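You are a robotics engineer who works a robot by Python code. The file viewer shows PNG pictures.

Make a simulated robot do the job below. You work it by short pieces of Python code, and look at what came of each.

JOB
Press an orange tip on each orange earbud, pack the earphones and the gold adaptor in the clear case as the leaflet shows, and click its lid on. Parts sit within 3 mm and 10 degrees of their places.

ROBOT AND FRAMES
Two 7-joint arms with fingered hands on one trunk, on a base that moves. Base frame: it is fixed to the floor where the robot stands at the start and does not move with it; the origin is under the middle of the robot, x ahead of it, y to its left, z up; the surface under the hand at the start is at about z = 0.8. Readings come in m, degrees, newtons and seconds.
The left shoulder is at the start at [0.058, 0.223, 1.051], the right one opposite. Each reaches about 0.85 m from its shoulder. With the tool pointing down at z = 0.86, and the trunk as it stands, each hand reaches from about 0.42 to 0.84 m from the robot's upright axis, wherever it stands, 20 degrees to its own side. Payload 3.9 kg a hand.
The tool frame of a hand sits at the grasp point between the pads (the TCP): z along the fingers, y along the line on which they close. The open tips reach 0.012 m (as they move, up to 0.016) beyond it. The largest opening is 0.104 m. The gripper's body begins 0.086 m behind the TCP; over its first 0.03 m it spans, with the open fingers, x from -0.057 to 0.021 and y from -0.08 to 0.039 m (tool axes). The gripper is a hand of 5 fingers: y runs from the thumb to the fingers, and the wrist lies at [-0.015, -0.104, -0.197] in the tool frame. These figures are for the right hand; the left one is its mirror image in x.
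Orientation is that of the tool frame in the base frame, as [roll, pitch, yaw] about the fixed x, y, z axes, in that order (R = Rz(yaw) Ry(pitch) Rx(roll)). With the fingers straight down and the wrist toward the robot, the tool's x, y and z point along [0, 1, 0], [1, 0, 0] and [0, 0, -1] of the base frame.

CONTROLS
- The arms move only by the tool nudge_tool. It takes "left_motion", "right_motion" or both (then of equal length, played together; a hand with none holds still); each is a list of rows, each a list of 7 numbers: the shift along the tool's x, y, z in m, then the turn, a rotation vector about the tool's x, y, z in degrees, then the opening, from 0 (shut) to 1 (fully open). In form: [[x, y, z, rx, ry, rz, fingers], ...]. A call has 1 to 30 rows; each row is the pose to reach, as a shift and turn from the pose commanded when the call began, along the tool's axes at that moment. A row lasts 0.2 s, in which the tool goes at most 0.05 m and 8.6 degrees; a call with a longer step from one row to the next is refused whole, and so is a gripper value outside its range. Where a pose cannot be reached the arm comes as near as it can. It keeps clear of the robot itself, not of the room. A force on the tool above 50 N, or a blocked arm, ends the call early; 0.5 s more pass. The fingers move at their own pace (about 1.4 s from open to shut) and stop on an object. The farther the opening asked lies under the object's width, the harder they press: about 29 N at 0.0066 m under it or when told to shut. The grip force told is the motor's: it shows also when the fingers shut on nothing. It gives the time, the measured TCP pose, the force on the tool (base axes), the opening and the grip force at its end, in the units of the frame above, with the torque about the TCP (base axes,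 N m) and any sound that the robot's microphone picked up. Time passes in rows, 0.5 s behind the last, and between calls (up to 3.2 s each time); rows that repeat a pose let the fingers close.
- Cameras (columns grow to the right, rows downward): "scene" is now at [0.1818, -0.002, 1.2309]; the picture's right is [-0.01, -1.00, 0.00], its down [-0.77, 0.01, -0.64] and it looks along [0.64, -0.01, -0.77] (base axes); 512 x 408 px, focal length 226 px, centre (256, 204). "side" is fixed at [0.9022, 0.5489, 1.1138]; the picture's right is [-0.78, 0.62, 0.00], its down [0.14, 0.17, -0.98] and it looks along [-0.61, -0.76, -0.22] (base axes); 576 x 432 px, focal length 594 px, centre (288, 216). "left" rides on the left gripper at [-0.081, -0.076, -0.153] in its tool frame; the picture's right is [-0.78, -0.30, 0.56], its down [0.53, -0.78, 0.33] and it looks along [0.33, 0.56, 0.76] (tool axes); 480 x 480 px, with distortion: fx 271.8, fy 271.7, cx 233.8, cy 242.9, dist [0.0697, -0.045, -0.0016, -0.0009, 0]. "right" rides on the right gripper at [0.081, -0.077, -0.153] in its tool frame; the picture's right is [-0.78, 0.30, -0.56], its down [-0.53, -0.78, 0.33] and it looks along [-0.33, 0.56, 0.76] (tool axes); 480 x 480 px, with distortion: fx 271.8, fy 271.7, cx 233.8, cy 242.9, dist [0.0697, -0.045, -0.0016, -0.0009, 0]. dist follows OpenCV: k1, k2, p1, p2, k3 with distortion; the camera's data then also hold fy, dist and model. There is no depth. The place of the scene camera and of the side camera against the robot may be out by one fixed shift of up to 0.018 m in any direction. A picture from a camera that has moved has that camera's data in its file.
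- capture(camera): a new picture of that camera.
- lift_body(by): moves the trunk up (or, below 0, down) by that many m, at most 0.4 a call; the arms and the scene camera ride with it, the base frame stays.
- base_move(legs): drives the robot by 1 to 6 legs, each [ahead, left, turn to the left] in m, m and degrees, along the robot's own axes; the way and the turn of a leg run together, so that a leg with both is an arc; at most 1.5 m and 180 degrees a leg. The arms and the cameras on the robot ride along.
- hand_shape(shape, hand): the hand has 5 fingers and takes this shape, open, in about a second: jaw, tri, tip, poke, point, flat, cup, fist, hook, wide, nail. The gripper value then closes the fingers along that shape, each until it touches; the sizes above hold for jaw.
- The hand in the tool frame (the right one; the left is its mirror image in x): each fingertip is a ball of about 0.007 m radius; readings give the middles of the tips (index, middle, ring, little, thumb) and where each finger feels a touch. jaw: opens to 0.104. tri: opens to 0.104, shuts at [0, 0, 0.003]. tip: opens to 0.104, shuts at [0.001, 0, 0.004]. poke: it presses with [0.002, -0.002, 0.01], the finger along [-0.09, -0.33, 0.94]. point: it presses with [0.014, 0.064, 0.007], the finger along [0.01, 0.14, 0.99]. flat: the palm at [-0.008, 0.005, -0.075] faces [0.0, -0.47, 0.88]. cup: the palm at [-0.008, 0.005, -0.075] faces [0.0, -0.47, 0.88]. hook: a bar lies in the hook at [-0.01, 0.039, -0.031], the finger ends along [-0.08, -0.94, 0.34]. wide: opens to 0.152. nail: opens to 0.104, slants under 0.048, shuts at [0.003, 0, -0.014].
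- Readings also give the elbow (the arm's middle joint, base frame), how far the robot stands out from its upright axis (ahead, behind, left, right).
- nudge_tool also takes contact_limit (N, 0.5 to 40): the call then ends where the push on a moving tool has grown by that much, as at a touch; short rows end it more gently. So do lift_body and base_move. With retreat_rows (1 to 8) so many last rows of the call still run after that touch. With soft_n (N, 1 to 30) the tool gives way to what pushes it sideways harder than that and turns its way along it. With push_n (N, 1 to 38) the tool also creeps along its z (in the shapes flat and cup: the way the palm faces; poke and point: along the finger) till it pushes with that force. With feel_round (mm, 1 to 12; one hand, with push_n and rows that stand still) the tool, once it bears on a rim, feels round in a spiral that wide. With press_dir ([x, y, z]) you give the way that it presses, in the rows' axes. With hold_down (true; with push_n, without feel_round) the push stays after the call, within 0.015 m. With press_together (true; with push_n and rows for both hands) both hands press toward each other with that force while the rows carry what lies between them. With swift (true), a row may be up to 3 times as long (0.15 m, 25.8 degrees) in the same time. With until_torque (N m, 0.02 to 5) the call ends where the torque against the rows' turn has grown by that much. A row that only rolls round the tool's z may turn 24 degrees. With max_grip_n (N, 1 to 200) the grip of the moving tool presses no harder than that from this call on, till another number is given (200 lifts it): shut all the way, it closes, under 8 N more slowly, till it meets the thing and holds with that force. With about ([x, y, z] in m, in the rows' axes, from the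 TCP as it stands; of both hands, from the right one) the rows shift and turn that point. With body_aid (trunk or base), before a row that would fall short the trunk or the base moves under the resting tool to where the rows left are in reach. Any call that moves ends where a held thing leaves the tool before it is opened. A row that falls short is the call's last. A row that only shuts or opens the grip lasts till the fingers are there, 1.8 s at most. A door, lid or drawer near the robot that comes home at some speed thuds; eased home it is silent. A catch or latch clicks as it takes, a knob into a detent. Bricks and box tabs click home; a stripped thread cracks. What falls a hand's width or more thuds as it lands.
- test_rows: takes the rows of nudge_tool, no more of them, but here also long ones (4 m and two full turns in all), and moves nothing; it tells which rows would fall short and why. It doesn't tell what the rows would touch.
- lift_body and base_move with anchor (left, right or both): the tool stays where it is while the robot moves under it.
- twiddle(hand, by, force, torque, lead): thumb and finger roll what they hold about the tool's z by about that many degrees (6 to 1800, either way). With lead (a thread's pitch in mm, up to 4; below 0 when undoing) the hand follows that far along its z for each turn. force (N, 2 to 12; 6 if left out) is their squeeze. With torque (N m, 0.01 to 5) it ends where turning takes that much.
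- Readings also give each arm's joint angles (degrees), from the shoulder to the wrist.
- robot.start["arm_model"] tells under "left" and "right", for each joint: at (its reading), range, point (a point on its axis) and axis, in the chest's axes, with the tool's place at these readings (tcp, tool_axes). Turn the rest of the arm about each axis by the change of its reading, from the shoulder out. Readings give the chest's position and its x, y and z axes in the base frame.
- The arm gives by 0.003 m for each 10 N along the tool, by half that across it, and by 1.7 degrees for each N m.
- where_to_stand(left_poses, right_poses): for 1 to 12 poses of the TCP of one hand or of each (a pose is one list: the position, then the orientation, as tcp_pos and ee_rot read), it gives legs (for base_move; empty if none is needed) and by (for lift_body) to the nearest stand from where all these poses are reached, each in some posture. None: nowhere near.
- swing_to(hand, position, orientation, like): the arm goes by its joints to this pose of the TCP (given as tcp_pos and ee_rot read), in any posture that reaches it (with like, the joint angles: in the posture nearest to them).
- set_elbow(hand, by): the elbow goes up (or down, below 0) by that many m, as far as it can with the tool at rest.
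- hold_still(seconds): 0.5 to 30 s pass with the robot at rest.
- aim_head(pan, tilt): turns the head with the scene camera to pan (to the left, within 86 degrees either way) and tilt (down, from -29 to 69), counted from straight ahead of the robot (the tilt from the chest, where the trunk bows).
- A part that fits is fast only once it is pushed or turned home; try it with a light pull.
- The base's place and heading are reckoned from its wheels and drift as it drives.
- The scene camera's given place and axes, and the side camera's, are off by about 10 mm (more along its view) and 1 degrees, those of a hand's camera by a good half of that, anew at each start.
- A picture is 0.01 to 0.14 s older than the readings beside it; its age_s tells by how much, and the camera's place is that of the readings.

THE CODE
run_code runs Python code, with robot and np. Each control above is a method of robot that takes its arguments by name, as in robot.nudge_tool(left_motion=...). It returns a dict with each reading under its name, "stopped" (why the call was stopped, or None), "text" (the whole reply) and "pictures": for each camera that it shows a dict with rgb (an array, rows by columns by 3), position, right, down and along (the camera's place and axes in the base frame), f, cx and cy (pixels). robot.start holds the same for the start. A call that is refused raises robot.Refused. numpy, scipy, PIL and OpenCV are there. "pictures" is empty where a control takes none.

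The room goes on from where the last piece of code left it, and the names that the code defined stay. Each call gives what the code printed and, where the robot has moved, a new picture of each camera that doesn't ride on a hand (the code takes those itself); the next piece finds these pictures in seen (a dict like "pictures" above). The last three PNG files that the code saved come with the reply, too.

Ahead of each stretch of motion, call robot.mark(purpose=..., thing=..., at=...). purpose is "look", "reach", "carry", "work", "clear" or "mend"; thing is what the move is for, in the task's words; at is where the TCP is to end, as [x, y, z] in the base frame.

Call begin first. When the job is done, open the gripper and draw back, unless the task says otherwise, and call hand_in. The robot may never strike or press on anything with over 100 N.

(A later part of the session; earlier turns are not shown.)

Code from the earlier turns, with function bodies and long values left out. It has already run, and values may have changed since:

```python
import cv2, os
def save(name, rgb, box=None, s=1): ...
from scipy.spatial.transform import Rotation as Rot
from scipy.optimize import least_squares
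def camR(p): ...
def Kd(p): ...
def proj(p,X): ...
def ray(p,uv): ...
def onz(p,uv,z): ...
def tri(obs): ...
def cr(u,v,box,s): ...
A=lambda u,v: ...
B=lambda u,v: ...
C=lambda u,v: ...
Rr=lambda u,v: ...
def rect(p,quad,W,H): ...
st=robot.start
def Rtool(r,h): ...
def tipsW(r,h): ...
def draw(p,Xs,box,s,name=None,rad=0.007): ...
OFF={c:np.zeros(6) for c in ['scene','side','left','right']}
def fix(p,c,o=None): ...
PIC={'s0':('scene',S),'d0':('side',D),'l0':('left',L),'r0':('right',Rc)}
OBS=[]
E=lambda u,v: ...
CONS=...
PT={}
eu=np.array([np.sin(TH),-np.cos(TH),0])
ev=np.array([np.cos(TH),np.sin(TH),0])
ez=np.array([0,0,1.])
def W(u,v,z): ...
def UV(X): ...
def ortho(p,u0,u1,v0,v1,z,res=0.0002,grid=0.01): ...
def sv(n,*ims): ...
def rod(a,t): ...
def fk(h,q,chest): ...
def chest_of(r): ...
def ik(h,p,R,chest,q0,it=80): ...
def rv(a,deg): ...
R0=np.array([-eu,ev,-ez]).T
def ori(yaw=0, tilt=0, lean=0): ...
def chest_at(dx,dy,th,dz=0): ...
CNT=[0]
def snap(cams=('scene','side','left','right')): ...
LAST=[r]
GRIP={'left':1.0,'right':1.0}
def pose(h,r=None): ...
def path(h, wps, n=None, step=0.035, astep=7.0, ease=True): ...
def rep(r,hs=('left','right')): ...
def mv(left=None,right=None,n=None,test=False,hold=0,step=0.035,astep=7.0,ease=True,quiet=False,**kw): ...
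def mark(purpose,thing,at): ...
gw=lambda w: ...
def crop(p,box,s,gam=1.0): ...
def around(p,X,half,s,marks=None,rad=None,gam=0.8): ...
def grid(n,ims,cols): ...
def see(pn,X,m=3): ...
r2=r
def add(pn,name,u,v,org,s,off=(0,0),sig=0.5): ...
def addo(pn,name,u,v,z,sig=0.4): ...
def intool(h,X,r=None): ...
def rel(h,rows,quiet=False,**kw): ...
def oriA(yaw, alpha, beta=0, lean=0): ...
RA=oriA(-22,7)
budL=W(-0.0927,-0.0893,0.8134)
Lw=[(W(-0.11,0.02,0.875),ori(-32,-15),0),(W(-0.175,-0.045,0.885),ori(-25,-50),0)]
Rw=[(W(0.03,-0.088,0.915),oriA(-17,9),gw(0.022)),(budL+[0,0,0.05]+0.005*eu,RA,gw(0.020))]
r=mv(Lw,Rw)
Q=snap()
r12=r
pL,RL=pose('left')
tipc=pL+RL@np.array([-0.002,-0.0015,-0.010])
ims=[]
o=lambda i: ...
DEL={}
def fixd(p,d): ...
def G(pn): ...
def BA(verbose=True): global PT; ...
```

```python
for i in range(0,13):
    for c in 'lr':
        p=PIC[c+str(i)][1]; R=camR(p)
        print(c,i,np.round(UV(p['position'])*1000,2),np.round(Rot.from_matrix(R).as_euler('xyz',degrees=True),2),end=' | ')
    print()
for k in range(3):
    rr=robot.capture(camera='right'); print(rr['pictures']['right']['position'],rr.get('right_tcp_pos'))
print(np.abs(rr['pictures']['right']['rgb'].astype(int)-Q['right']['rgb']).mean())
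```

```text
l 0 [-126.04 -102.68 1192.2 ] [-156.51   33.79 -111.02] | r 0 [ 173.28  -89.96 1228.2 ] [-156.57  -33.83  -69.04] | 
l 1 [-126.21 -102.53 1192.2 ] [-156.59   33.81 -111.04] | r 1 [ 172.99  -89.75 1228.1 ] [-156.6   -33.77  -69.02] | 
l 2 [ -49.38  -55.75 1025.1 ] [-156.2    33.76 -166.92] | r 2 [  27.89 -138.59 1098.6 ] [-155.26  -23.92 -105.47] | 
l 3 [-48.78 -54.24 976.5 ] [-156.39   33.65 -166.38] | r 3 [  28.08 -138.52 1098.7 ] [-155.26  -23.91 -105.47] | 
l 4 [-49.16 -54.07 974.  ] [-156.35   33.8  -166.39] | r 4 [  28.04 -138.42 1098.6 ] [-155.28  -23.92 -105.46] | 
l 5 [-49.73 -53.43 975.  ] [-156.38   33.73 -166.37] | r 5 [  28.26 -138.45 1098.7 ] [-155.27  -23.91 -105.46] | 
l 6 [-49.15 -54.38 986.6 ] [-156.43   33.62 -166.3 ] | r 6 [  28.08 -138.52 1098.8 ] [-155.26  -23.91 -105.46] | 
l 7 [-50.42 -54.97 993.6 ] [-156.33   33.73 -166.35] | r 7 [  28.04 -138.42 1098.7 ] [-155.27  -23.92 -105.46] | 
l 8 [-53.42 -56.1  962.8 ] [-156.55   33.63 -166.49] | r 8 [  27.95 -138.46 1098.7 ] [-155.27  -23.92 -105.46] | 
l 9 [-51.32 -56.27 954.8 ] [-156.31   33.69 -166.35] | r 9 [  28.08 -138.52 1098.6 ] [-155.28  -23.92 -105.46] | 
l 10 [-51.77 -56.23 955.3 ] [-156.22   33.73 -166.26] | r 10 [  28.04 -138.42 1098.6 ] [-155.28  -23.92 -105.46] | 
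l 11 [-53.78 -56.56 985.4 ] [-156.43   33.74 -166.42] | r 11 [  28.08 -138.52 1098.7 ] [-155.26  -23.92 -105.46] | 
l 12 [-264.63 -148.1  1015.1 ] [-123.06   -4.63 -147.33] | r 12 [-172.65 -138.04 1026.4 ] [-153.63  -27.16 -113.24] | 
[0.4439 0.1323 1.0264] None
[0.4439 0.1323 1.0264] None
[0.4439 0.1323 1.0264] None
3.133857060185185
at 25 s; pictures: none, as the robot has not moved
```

```python
from scipy import ndimage as ndi
from scipy.spatial import ConvexHull
RD={0:st,2:r2,12:r12}
def snap(cams=('scene','side','left','right'),navg=5):
    CNT[0]+=1; out={}; RD[CNT[0]]=LAST[0]
    for c in cams:
        ps=[robot.capture(camera=c)['pictures'][c] for k in range(navg)]
        p=dict(ps[-1]); p['rgb']=np.round(np.mean([x['rgb'] for x in ps],0)).astype(np.uint8)
        pn={'scene':'s','side':'d','left':'l','right':'r'}[c]+str(CNT[0]); PIC[pn]=(c,p); out[c]=G(pn)
    print('snap',CNT[0]); return out
for c,pn in (('left','l12'),('right','r12')):
    PIC[pn][1]['rgb']=np.round(np.mean([robot.capture(camera=c)['pictures'][c]['rgb'] for k in range(6)],0)).astype(np.uint8)
NOM={}
for h in('left','right'):
    Rm=Rot.from_matrix([Rtool(RD[i],h).T@camR(PIC[h[0]+str(i)][1]) for i in RD]).mean().as_matrix()
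    NOM[h]=(np.array([-0.081 if h=='left' else 0.081,-0.0763 if h=='left' else -0.0766,-0.153]),Rm)
def TC(pn):   # the hand camera in its tool frame
    c,p=PIC[pn]; q=dict(p); q['position']=NOM[c][0]; q['right'],q['down'],q['along']=NOM[c][1].T; return fix(q,c)
def toolpose(pn):  # tool pose implied by the camera pose of that picture
    a,b=G(pn),TC(pn); R=camR(a)@camR(b).T; return a['position']-R@b['position'],R
def edges(p,c,half,excl=True,thr=0.5):
    x0,y0=max(0,int(c[0])-half),max(0,int(c[1])-half); im=p['rgb'][y0:y0+2*half,x0:x0+2*half].astype(float)
    s=4; im=cv2.resize(im,None,fx=s,fy=s,interpolation=cv2.INTER_CUBIC)
    o=im[...,0]-im[...,1]; grn=(im[...,1]-im[...,2]>14)&(im[...,1]-im[...,0]>3)
    o=ndi.gaussian_filter(o,1.0); hi=ndi.maximum_filter(o,4*s+1); lo=np.clip(ndi.minimum_filter(o,4*s+1),-40,6)
    m=(o>lo+thr*(hi-lo))&(o>12); m=ndi.binary_fill_holes(ndi.binary_closing(m,iterations=3))
    cs,_=cv2.findContours(m.astype(np.uint8),cv2.RETR_EXTERNAL,cv2.CHAIN_APPROX_NONE)
    P_=np.vstack([k[:,0] for k in cs if len(k)>25])
    ok=(P_.min(1)>4)&(P_[:,0]<m.shape[1]-5)&(P_[:,1]<m.shape[0]-5)
    if excl: ok&=~ndi.binary_dilation(ndi.binary_opening(grn,iterations=2),iterations=2*s)[P_[:,1],P_[:,0]]
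    return ((P_[ok]+0.5)/s-0.5+[x0,y0])[::2]
ANG=np.linspace(0,2*np.pi,28,endpoint=False)
def lathe(c,a,prof):
    a=a/np.linalg.norm(a); e1=np.cross(a,[0.3,0.5,0.81]); e1/=np.linalg.norm(e1); e2=np.cross(a,e1)
    ring=np.cos(ANG)[:,None]*e1+np.sin(ANG)[:,None]*e2
    return np.vstack([c+a*s/1000+ring*r/1000 for s,r in prof])
def sdist(p,parts,E):
    D_=[]
    for X in parts:
        h=ConvexHull(proj(p,X)); D_.append((E@h.equations[:,:2].T+h.equations[:,2]).max(1))
    return np.min(D_,0)
def overlay(p,parts,X,half,s,E=None,gam=0.75):
    uv=proj(p,X)[0]; x0,y0=int(round(uv[0]))-half,int(round(uv[1]))-half
    im=crop(p,(x0,y0,x0+2*half,y0+2*half),s,gam); cv2.putText(im,'%d,%d x%g'%(x0,y0,s),(2,12),0,0.45,(255,255,0),1)
    for Xp in parts:
        q=proj(p,Xp); h=ConvexHull(q); c=(q[h.vertices]+0.5-[x0,y0])*s-0.5
        cv2.polylines(im,[np.round(c*8).astype(np.int32)],True,(0,255,255),1,cv2.LINE_AA,3)
    if E is not None:
        for e in E: c=(e+0.5-[x0,y0])*s-0.5; cv2.circle(im,(int(round(c[0])),int(round(c[1]))),1,(255,255,255),-1)
    return im
BS=dict(R=5.4,rear=5.2,sh=8.8,rsh=3.6,rn=2.3,ln=14.8,rs=2.25,so=0.0)
def budparts(c,n,t,B=None):
    B=B or BS; R_=B['R']
    prof=[(-B['rear']*np.sin(a),R_*np.cos(a)) for a in np.radians([88,70,55,40,25,12,0])]+[(3.0,R_),(3.0+(B['sh']-3)*0.55,R_-(R_-B['rsh'])*0.3),(B['sh'],B['rsh'])]
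    return [lathe(c,n,prof),lathe(c,n,[(B['sh']-0.5,B['rn']),(B['ln'],B['rn'])]),lathe(c+n*B['so']/1000,t,[(3,B['rs']),(13,B['rs']*0.85),(18.5,1.2)])]
def frame(n,t):
    n=n/np.linalg.norm(n); t=t-n*(t@n); t/=np.linalg.norm(t); return np.array([n,t,np.cross(n,t)]).T
c0=W(-0.092,-0.090,0.8135); F0=frame(-eu,ev)
views=['r12','l12','l0','d0']
ED={}
for pn in views:
    p=G(pn); E_=edges(p,proj(p,c0)[0],30); d=sdist(p,budparts(c0,*F0.T[:2]),E_); ED[pn]=E_[np.abs(d)<2.2]
keys=list(BS)
def f(x):
    B=dict(zip(keys,x[6:14])); F=Rot.from_rotvec(x[3:6]).as_matrix()@F0; parts=budparts(c0+x[:3]/1000,*F.T[:2],B); res=[]
    for i,pn in enumerate(views):
        res.append(sdist(G(pn),parts,ED[pn]+x[14+2*i:16+2*i])/0.3); res.append(x[14+2*i:16+2*i]/0.7)
    res.append((x[6:14]-np.array(list(BS.values())))/1.0)
    return np.concatenate(res)
sol=least_squares(f,np.r_[np.zeros(6),list(BS.values()),np.zeros(8)],loss='cauchy',f_scale=1.5,diff_step=None,x_scale=np.r_[np.ones(3),0.1*np.ones(3),np.ones(16)])
x=sol.x; B2=dict(zip(keys,np.round(x[6:14],2))); cB=c0+x[:3]/1000; FB=Rot.from_rotvec(x[3:6]).as_matrix()@F0
print(B2,UV(cB)*1000,[FB[:,i]@np.array([eu,ev,ez]).T for i in range(2)],x[14:])
grid('a.png',[overlay(G(pn),budparts(cB,*FB.T[:2],B2),cB,22,11,ED[pn]+x[14+2*i:16+2*i]) for i,pn in enumerate(views)],2)
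```

```text
{'R': np.float64(5.13), 'rear': np.float64(4.98), 'sh': np.float64(9.01), 'rsh': np.float64(2.93), 'rn': np.float64(2.14), 'ln': np.float64(13.72), 'rs': np.float64(2.24), 'so': np.float64(-0.59)} [-94.1134 -90.8044 818.1012] [array([-0.9909, -0.0277,  0.1315]), array([-0.0285,  0.9996, -0.0042])] [-0.2327  0.5382  1.2304 -0.9778 -0.9526  0.9364  1.6688 -2.6707]
at 25 s; pictures: a.png
```

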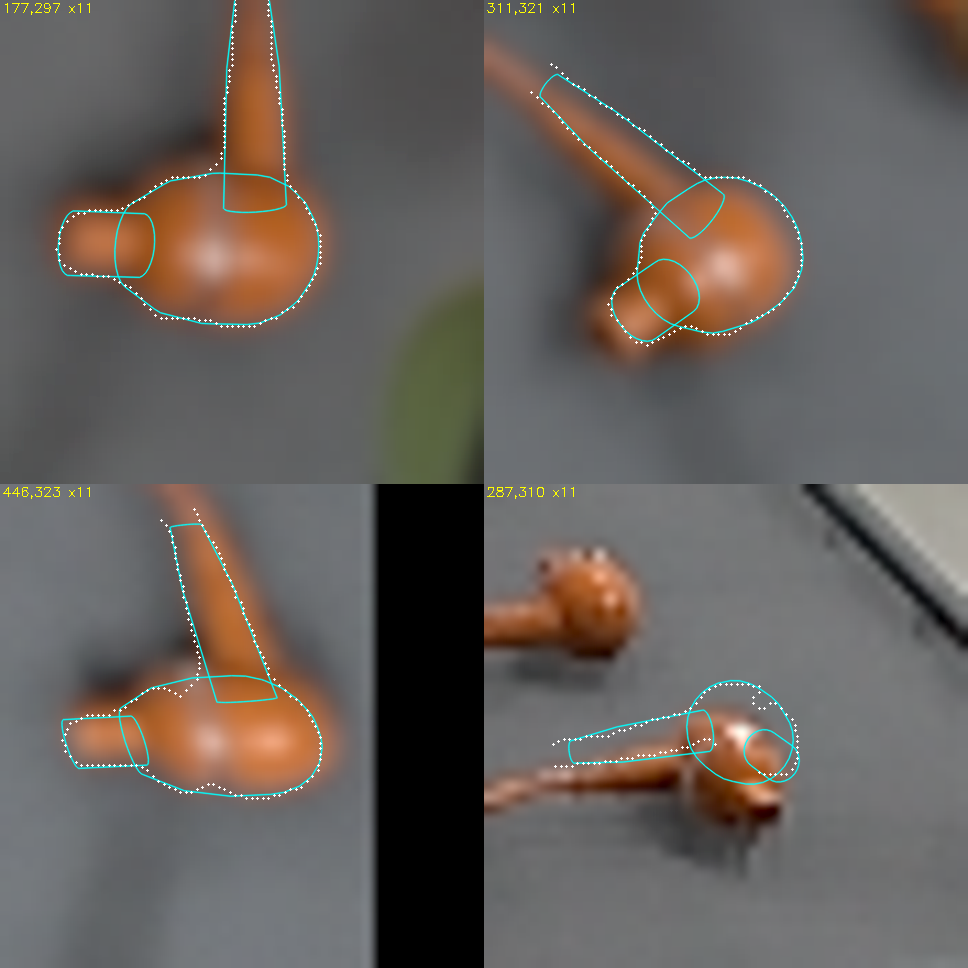

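```python
rob=lambda d,s=0.3: np.sign(d)*np.sqrt(2*np.log1p(0.5*(d/s)**2))
def f(x):
    B=dict(zip(keys,x[6:14])); F=Rot.from_rotvec(x[3:6]).as_matrix()@F0; parts=budparts(c0+x[:3]/1000,*F.T[:2],B); res=[]
    for i,pn in enumerate(views):
        res.append(0.5*rob(sdist(G(pn),parts,ED[pn]+x[14+2*i:16+2*i]))); res.append(x[14+2*i:16+2*i]/0.5)
    res.append((x[6:14]-np.array(list(BS.values())))/1.0)
    res.append([(c0[2]+x[2]/1000-0.8081-B['R']/1000)/0.0004])
    return np.concatenate(res)
sol=least_squares(f,np.r_[np.zeros(6),list(BS.values()),np.zeros(8)],x_scale=np.r_[np.ones(3),0.1*np.ones(3),np.ones(16)])
x=sol.x; B2=dict(zip(keys,[float(v) for v in np.round(x[6:14],2)])); cB=c0+x[:3]/1000; FB=Rot.from_rotvec(x[3:6]).as_matrix()@F0
print(B2,UV(cB)*1000,[FB[:,i]@np.array([eu,ev,ez]).T for i in range(2)],x[14:])
grid('a.png',[overlay(G(pn),budparts(cB,*FB.T[:2],B2),cB,22,11,ED[pn]) for i,pn in enumerate(views)],2)
```

```text
{'R': 5.26, 'rear': 4.76, 'sh': 8.99, 'rsh': 3.29, 'rn': 2.18, 'ln': 14.21, 'rs': 2.29, 'so': -0.36} [-92.1903 -89.5095 813.6658] [array([-0.9889, -0.0321,  0.145 ]), array([-0.0312,  0.9995,  0.0085])] [-0.1978 -0.0433 -0.0574  0.2433  0.3407 -0.1237  0.1768  0.1746]
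at 25 s; pictures: a.png
```

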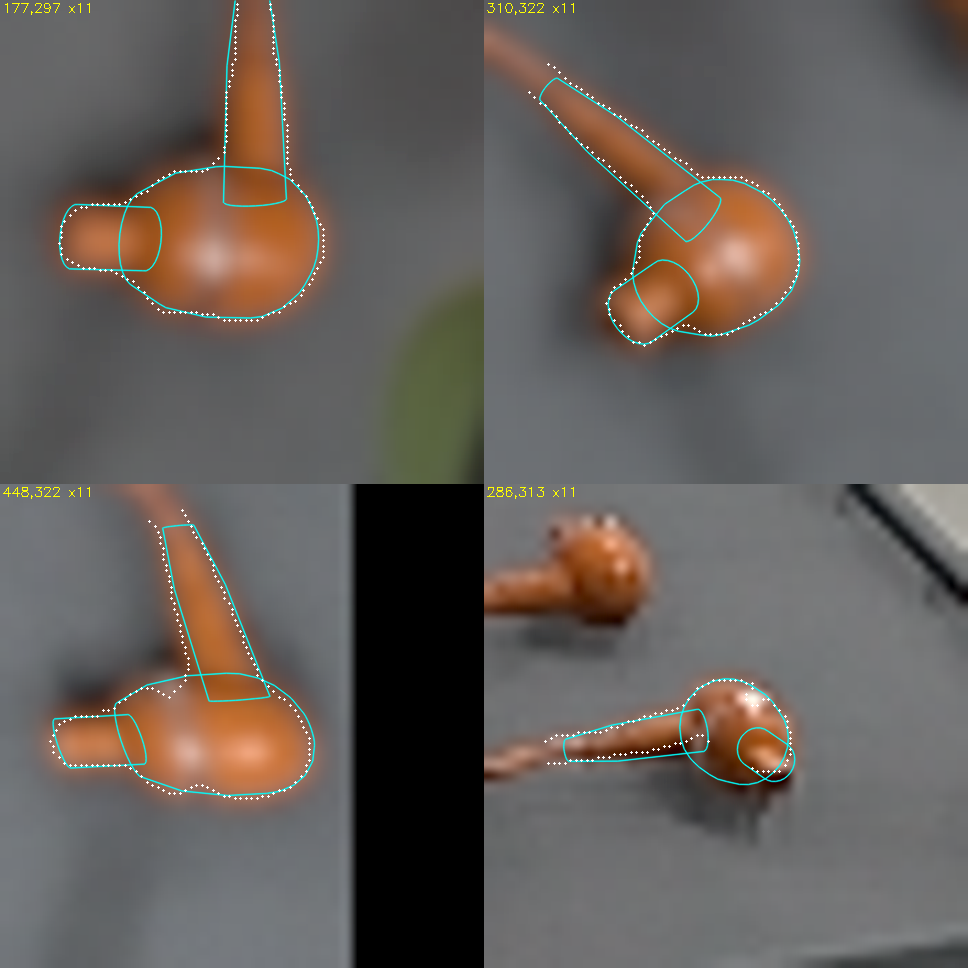

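```python
BS.update(R=5.35,rear=4.9,sh=9.0,rsh=3.4,rn=2.2,ln=14.4,rs=2.3,so=-0.2)
midT=np.array([0,-0.001,0.0036])
tcp=cB+0.0045*eu-0.002*ev-RA@midT; tcp[2]=0.8245
mark('reach','left orange earbud',[tcp[0],tcp[1],0.82])
r=mv(None,[(tcp+[0,0,0.012]+0.001*eu,RA,gw(0.020)),(tcp,RA,gw(0.020))],step=0.015)
Q=snap(); T=tipsW(r,'right')[[0,4]]
print(UV(T)*1000)
grid('a.png',[around(Q[c],cB+[0,0,0.004],h,s,T,0.007,gam=0.6) for c,h,s in [('right',45,6),('left',67,4),('side',45,6),('scene',27,10)]],2)
```

```text
stopped: None | clock 26.7 | {'left_touch': [[-0.0013, 0.0043, -0.0092], None, None, None, [-0.0013, -0.0068, -0.0099]], "right joints allow a turn about the tool's z of": [230.0, -120.0]}
right uvz [-86.7486 -89.544  824.7   ] rot [180.0, -7.0, 47.3] F [0.3, 0.3, -0.7] T [0.02, 0.02, -0.01] w 0.0179 gf 0.1 idx [-0.0001, 0.0177, 0.0042] th [0.0006, -0.0176, 0.0037] q [114.0, 0.5, -108.9, 103.7, -106.6, 95.5, -32.2]
snap 13
[[ -80.5006  -72.9783  820.5191]
 [ -94.3119 -105.4705  821.1007]]
at 27 s; pictures: scene, side, a.png
```

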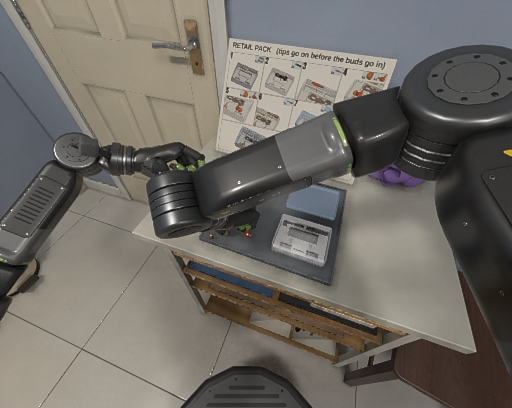

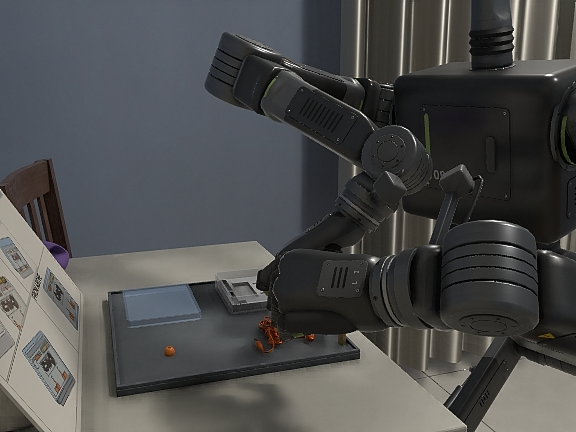

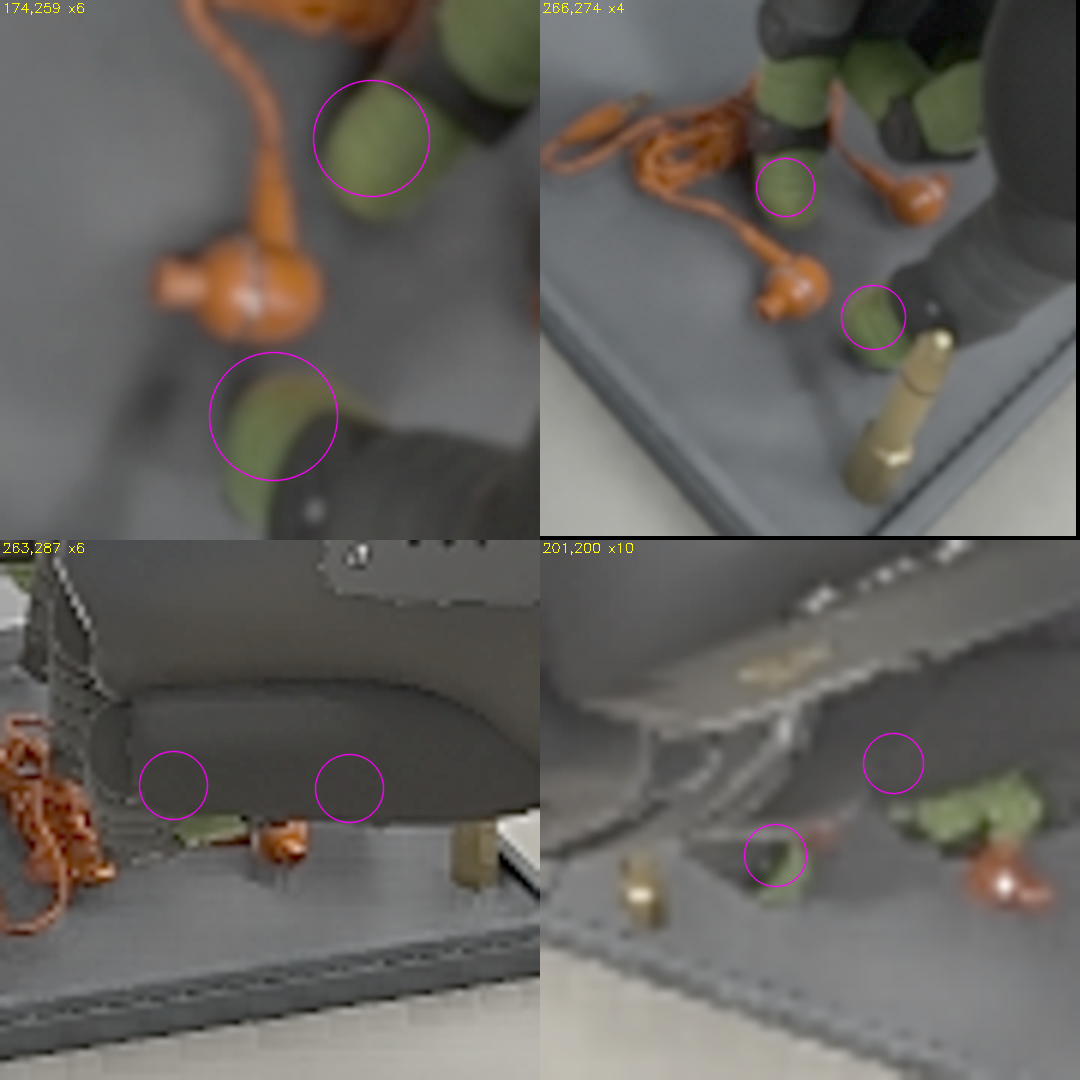

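```python
def fitshift(p,parts,X,half=30,win=3.5):
    E_=edges(p,proj(p,X)[0],half); sh=np.zeros(2)
    for w in (win,1.5):
        e=E_[np.abs(sdist(p,parts,E_+sh))<w]
        sh=least_squares(lambda s: rob(sdist(p,parts,e+s),0.5),sh).x
    return sh
def aligned(p,parts,X,**k):  # shift the camera sideways so that the model lands on the picture
    sh=fitshift(p,parts,X,**k); q=dict(p); z=(X-p['position'])@p['along']
    q['position']=p['position']+(p['right']*sh[0]+p['down']*sh[1])*z/p['f']; return q,sh
BP=budparts(cB,*FB.T[:2])
qr,s1=aligned(G('r13'),BP,cB); ql,s2=aligned(G('l13'),BP,cB); print(s1,s2)
Xi,e1=tri([(qr,cr(383,162,(174,259),6)),(ql,cr(789-540,195,(266,274),4))]); Xt,e2=tri([(qr,cr(300,447,(174,259),6)),(ql,cr(884-540,332,(266,274),4))])
print((UV(Xi)-UV(cB))*1000,e1,(UV(Xt)-UV(cB))*1000,e2)
tp_,tR=toolpose('r13'); tp_=tp_+qr['position']-G('r13')['position']; print(UV(tp_)*1000,(Xi-tp_)@tR*1000,(Xt-tp_)@tR*1000)
grid('a.png',[around(q,cB+[0,0,0.004],h,s,[Xi,Xt],0.0075,gam=0.6) for q,h,s in [(qr,45,7),(ql,45,7)]],2)
```

```text
[-2.3026 -1.4751] [ 0.3753 -0.5374]
[11.2528 14.7645  6.9576] [array([-0. , -0.3]), array([0.2, 0.1])] [  1.3244 -17.7722   3.1657] [array([0.1, 0.5]), array([-0.4, -0.2])]
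[-87.658  -90.4448 825.5606] [-1.0335 17.077   4.8307] [ -4.2866 -16.821    8.2854]
at 27 s; pictures: a.png
```

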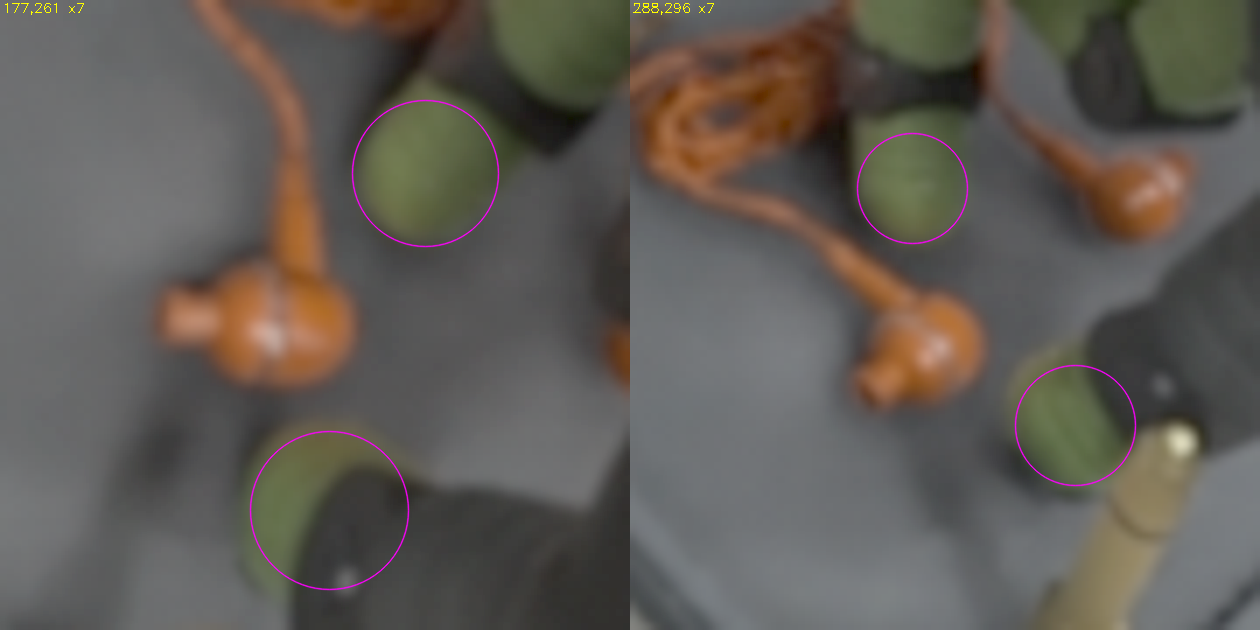

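```python
def wrel(h,ds,g=None,**kw):  # rows from world shifts
    R=pose(h)[1]; g=GRIP[h] if g is None else g
    return rel(h,[[*(R.T@np.array(d)),0,0,0,g] for d in ds],**kw)
r=wrel('right',[[0,0,-z] for z in [0.002,0.003,0.004,0.005,0.006,0.007,0.008]],contact_limit=1.8)
r=rel('right',[[0,0,0,0,0,0,0.0]]*2,max_grip_n=4,push_n=2)
Q=snap(); T=tipsW(r,'right')[[0,4]]
grid('a.png',[around(Q[c],cB+[0,0,0.002],h,s,gam=0.6) for c,h,s in [('right',35,8),('left',35,8),('side',35,8)]],3)
```

```text
stopped: stopped in row 5 (right hand): the force on the tool changed by as much as was asked; the commanded pose now lies on the row's line, as far along as the tool got | clock 28.2 | {'left_touch': [[-0.0013, 0.0034, -0.0089], None, None, None, [-0.0009, -0.0067, -0.0108]], "right joints allow a turn about the tool's z of": [230.0, -120.0], 'stopped in row 5 (right hand)': "the force on the tool changed by as much as was asked; the commanded pose now lies on the row's line, as far along as the tool got"}
right uvz [-87.7194 -89.804  819.7   ] rot [-179.9, -6.9, 47.4] F [0.0, 0.9, -0.2] T [-0.02, 0.01, 0.0] w 0.0209 gf 0.1 idx [0.0, 0.0174, 0.0045] th [0.0006, -0.0176, 0.0037] q [113.6, 0.3, -109.3, 103.4, -107.1, 95.2, -32.1]
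stopped: None | clock 29.5 | {'left_mean force': [0.18, -0.07, 0.32], 'left_touch': [[-0.0008, 0.0035, -0.009], None, None, None, [-0.0012, -0.007, -0.0101]], 'right_mean force': [-0.17, 0.26, 1.51], 'right_touch': [[0.0038, 0.0027, 0.0073], None, None, None, [0.0016, -0.0071, 0.0065]], "right joints allow a turn about the tool's z of": [230.0, -120.0]}
right uvz [-87.4491 -90.2363 819.6   ] rot [179.9, -7.0, 47.3] F [0.6, -0.4, 3.3] T [0.02, 0.01, -0.02] w 0.0009 gf 3.8 idx [0.0021, 0.0073, 0.0054] th [-0.0003, -0.0116, 0.0033] q [113.5, 0.3, -109.3, 103.5, -107.1, 95.2, -32.0]
snap 14
at 30 s; pictures: scene, side, a.png
```

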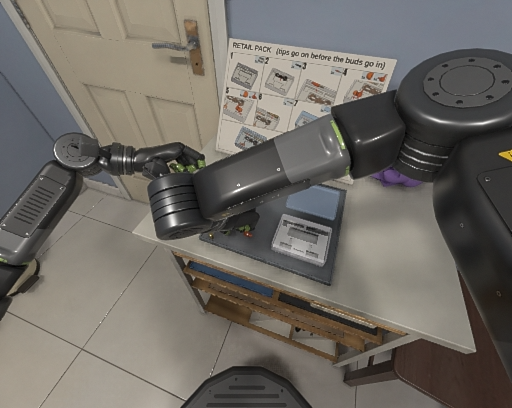

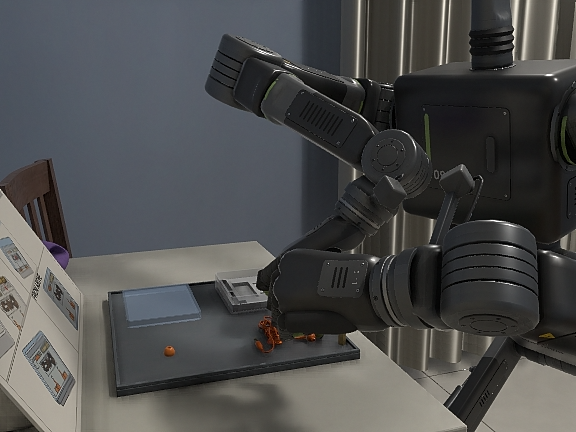

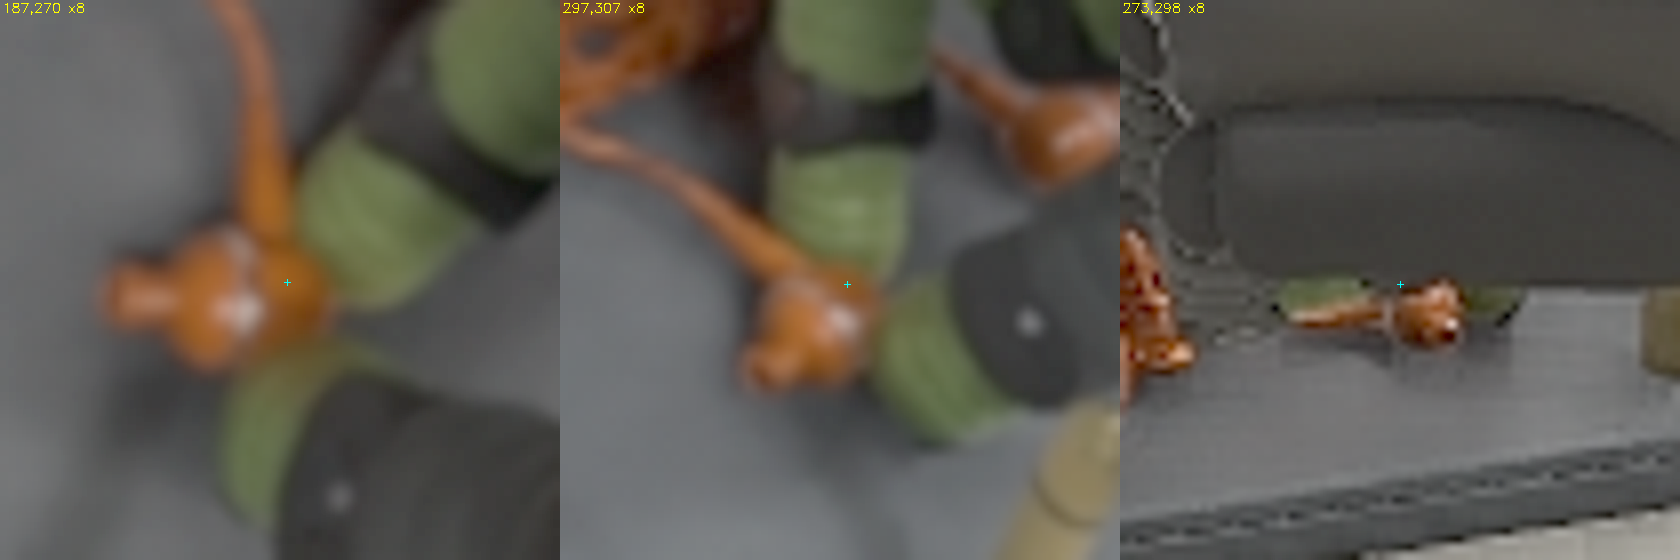

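```python
def fitbud(ps,c0,F0,half=32,wins=(4,2,1.5),shs=0.5,extra=None,show='a.png',others=None,hs=(25,10)):
    Es=[edges(p,proj(p,c0)[0],half) for p in ps]; x=np.zeros(6+2*len(ps))
    un=lambda x:(c0+x[:3]/1000,Rot.from_rotvec(x[3:6]*0.1).as_matrix()@F0)
    for w in wins:
        c,F=un(x); parts=budparts(c,*F.T[:2])
        es=[E_[np.abs(sdist(p,parts,E_+x[6+2*i:8+2*i]))<w] for i,(p,E_) in enumerate(zip(ps,Es))]
        if others is not None: es=[e[sdist(p,others,e)>1.5] for p,e in zip(ps,es)]
        def f(x):
            c,F=un(x); parts=budparts(c,*F.T[:2])
            res=[0.5*rob(sdist(p,parts,e+x[6+2*i:8+2*i]),0.15*w+0.1) for i,(p,e) in enumerate(zip(ps,es))]+[x[6:]/shs,x[:6]/20]
            if extra: res.append(extra(c,F))
            return np.concatenate(res)
        s=least_squares(f,x); x=s.x
    c,F=un(x); sd=np.sqrt(np.diag(np.linalg.inv(s.jac.T@s.jac)))
    print('shift',np.round(x[6:],2),'sd mm',np.round(sd[:3],2),'deg',np.round(np.degrees(sd[3:6]*0.1),1))
    if show: grid(show,[overlay(dict(p,cx=p['cx']-x[6+2*i],cy=p['cy']-x[7+2*i]),budparts(c,*F.T[:2]),c,*hs,e) for i,(p,e) in enumerate(zip(ps,es))],min(3,len(ps)))
    return c,F
TU=np.array([eu,ev,ez])
c,F=fitbud([Q['right'],Q['left'],Q['side']],cB-0.002*eu,rv(ev,25)@FB,shs=1.0,extra=lambda c,F:[(c[2]-0.8131)/0.0005])
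print(UV(c)*1000,TU@F[:,0],TU@F[:,1]); print((UV(tipsW(r,'right')[[0,4]])-UV(c))*1000)
```

```text
shift [-0.53 -0.34  1.01 -0.34 -0.69 -0.16] sd mm [0.49 0.64 0.44] deg [1.2 1.3 0.4]
[-92.868  -90.112  812.8755] [-0.9902 -0.0755  0.1174] [-0.0709  0.9966  0.043 ]
[[  5.6157   7.6796   1.6334]
 [  0.9765 -10.8343   3.3925]]
at 30 s; pictures: a.png
```

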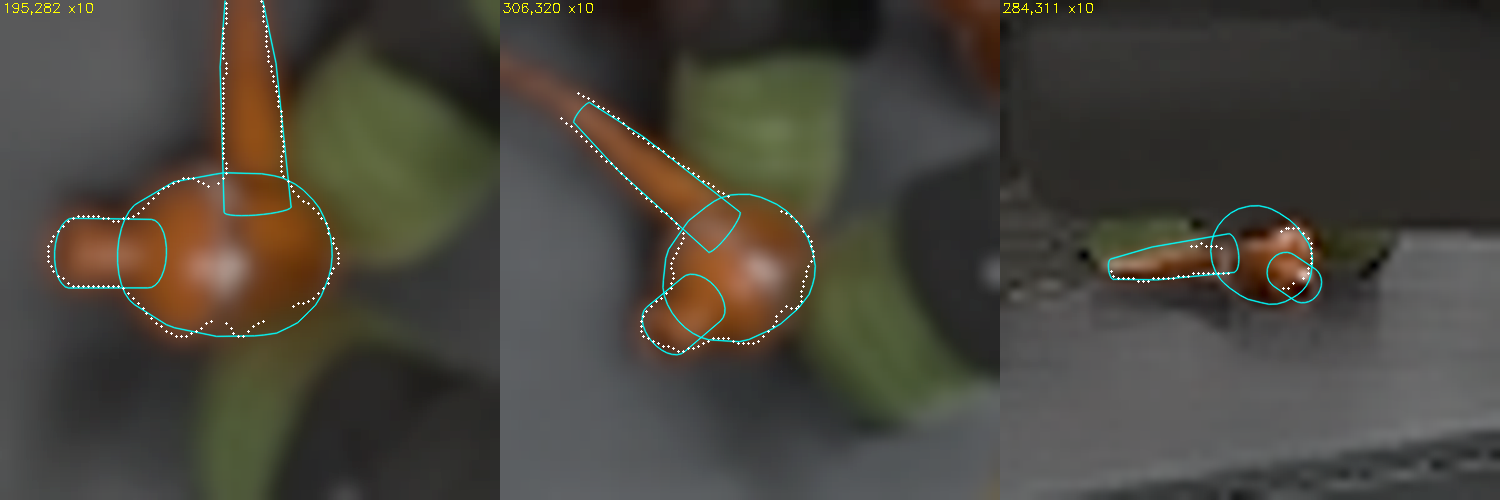

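```python
print(r['right_touch'])
grid('a.png',[around(Q[c],cB+[0,0,0.002],h,s,marks=[cB+[0,0,1]],gam=0.5) for c,h,s in [('right',22,12),('left',22,12),('side',22,12)]]+[around(G(pn),cB+[0,0,0.002],22,12,marks=[cB+[0,0,1]],gam=0.5) for pn in ['r13','l13','d13']],3)
```

```text
[[0.0038, 0.0027, 0.0073], None, None, None, [0.0016, -0.0071, 0.0065]]
at 30 s; pictures: a.png
```

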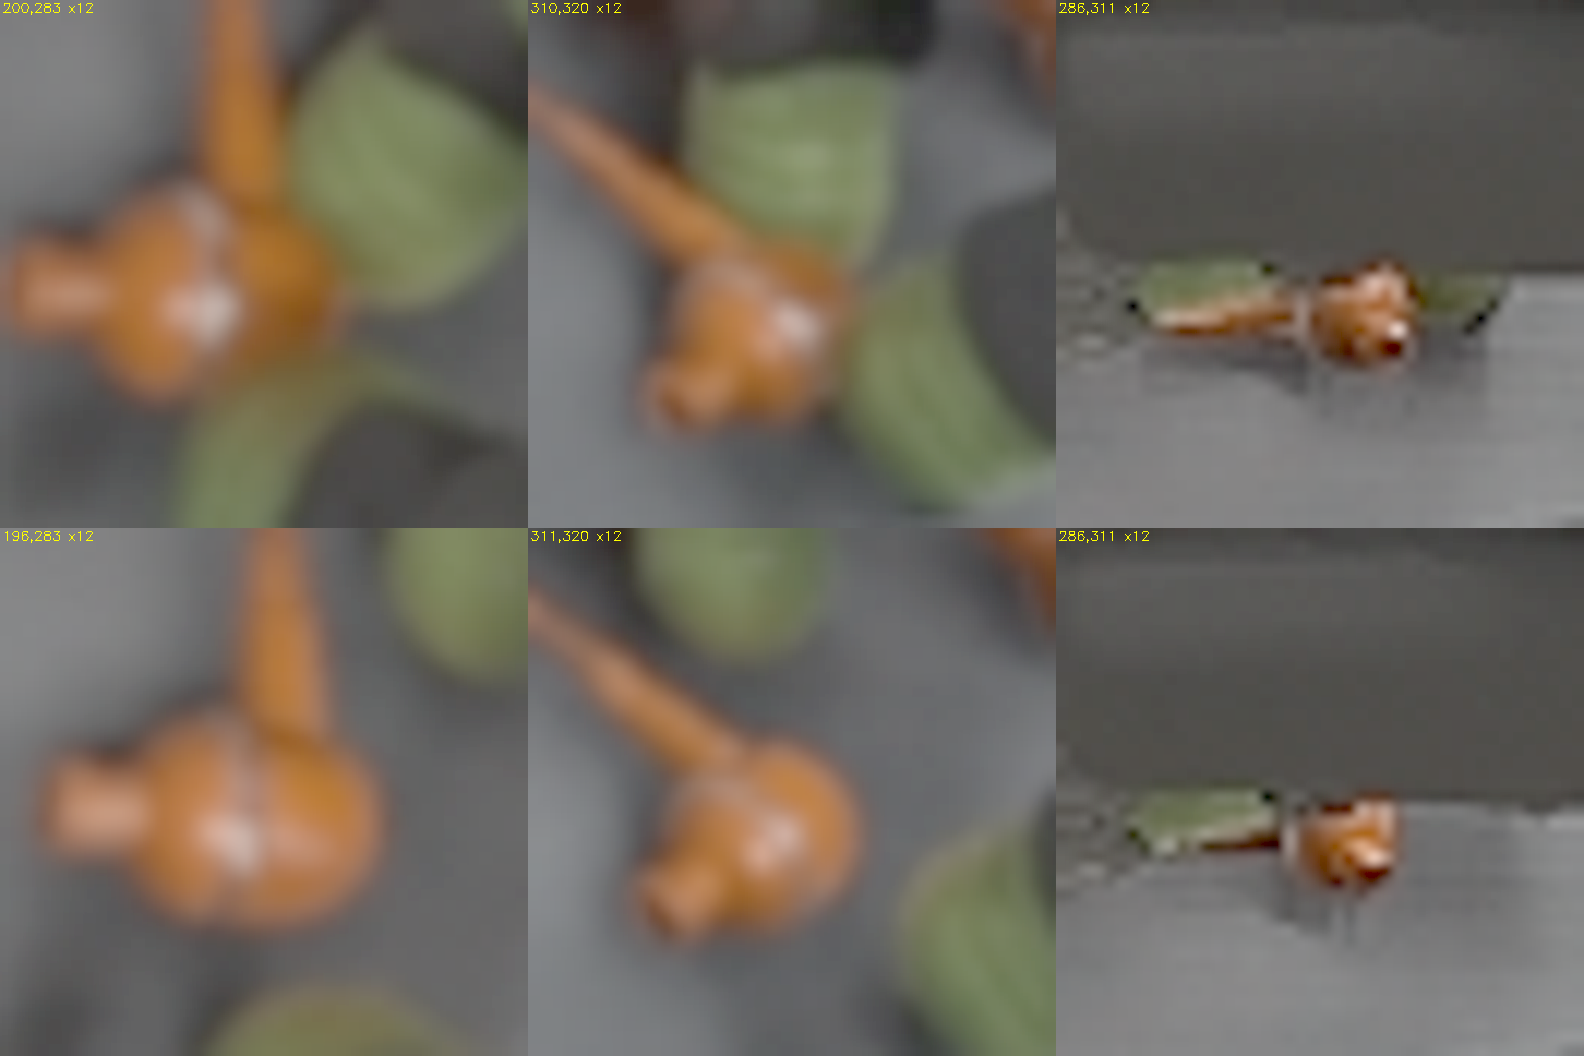

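```python
mark('carry','left orange earbud',pose('right')[0]+[0,0,0.012])
r=wrel('right',[[0,0,z] for z in [0.002,0.005,0.008,0.012]])
Q=snap()
grid('a.png',[around(Q[c],cB+[0,0,0.008],h,s,gam=0.6) for c,h,s in [('right',35,8),('left',35,8),('side',35,8)]],3)
```

```text
stopped: None | clock 30.8 | {'left_touch': [[-0.0005, 0.004, -0.0088], None, None, None, [-0.0008, -0.0074, -0.0098]], "right joints allow a turn about the tool's z of": [230.0, -120.0]}
right uvz [-88.1996 -89.6647 830.6   ] rot [-179.9, -7.0, 47.3] F [0.1, -0.1, 0.0] T [0.02, -0.01, -0.01] w 0.0014 gf 2.9 idx [0.0028, 0.004, 0.0023] th [0.0005, -0.0088, 0.0026] q [114.6, 0.6, -108.2, 103.6, -106.1, 95.8, -32.8]
snap 15
at 31 s; pictures: scene, side, a.png
```

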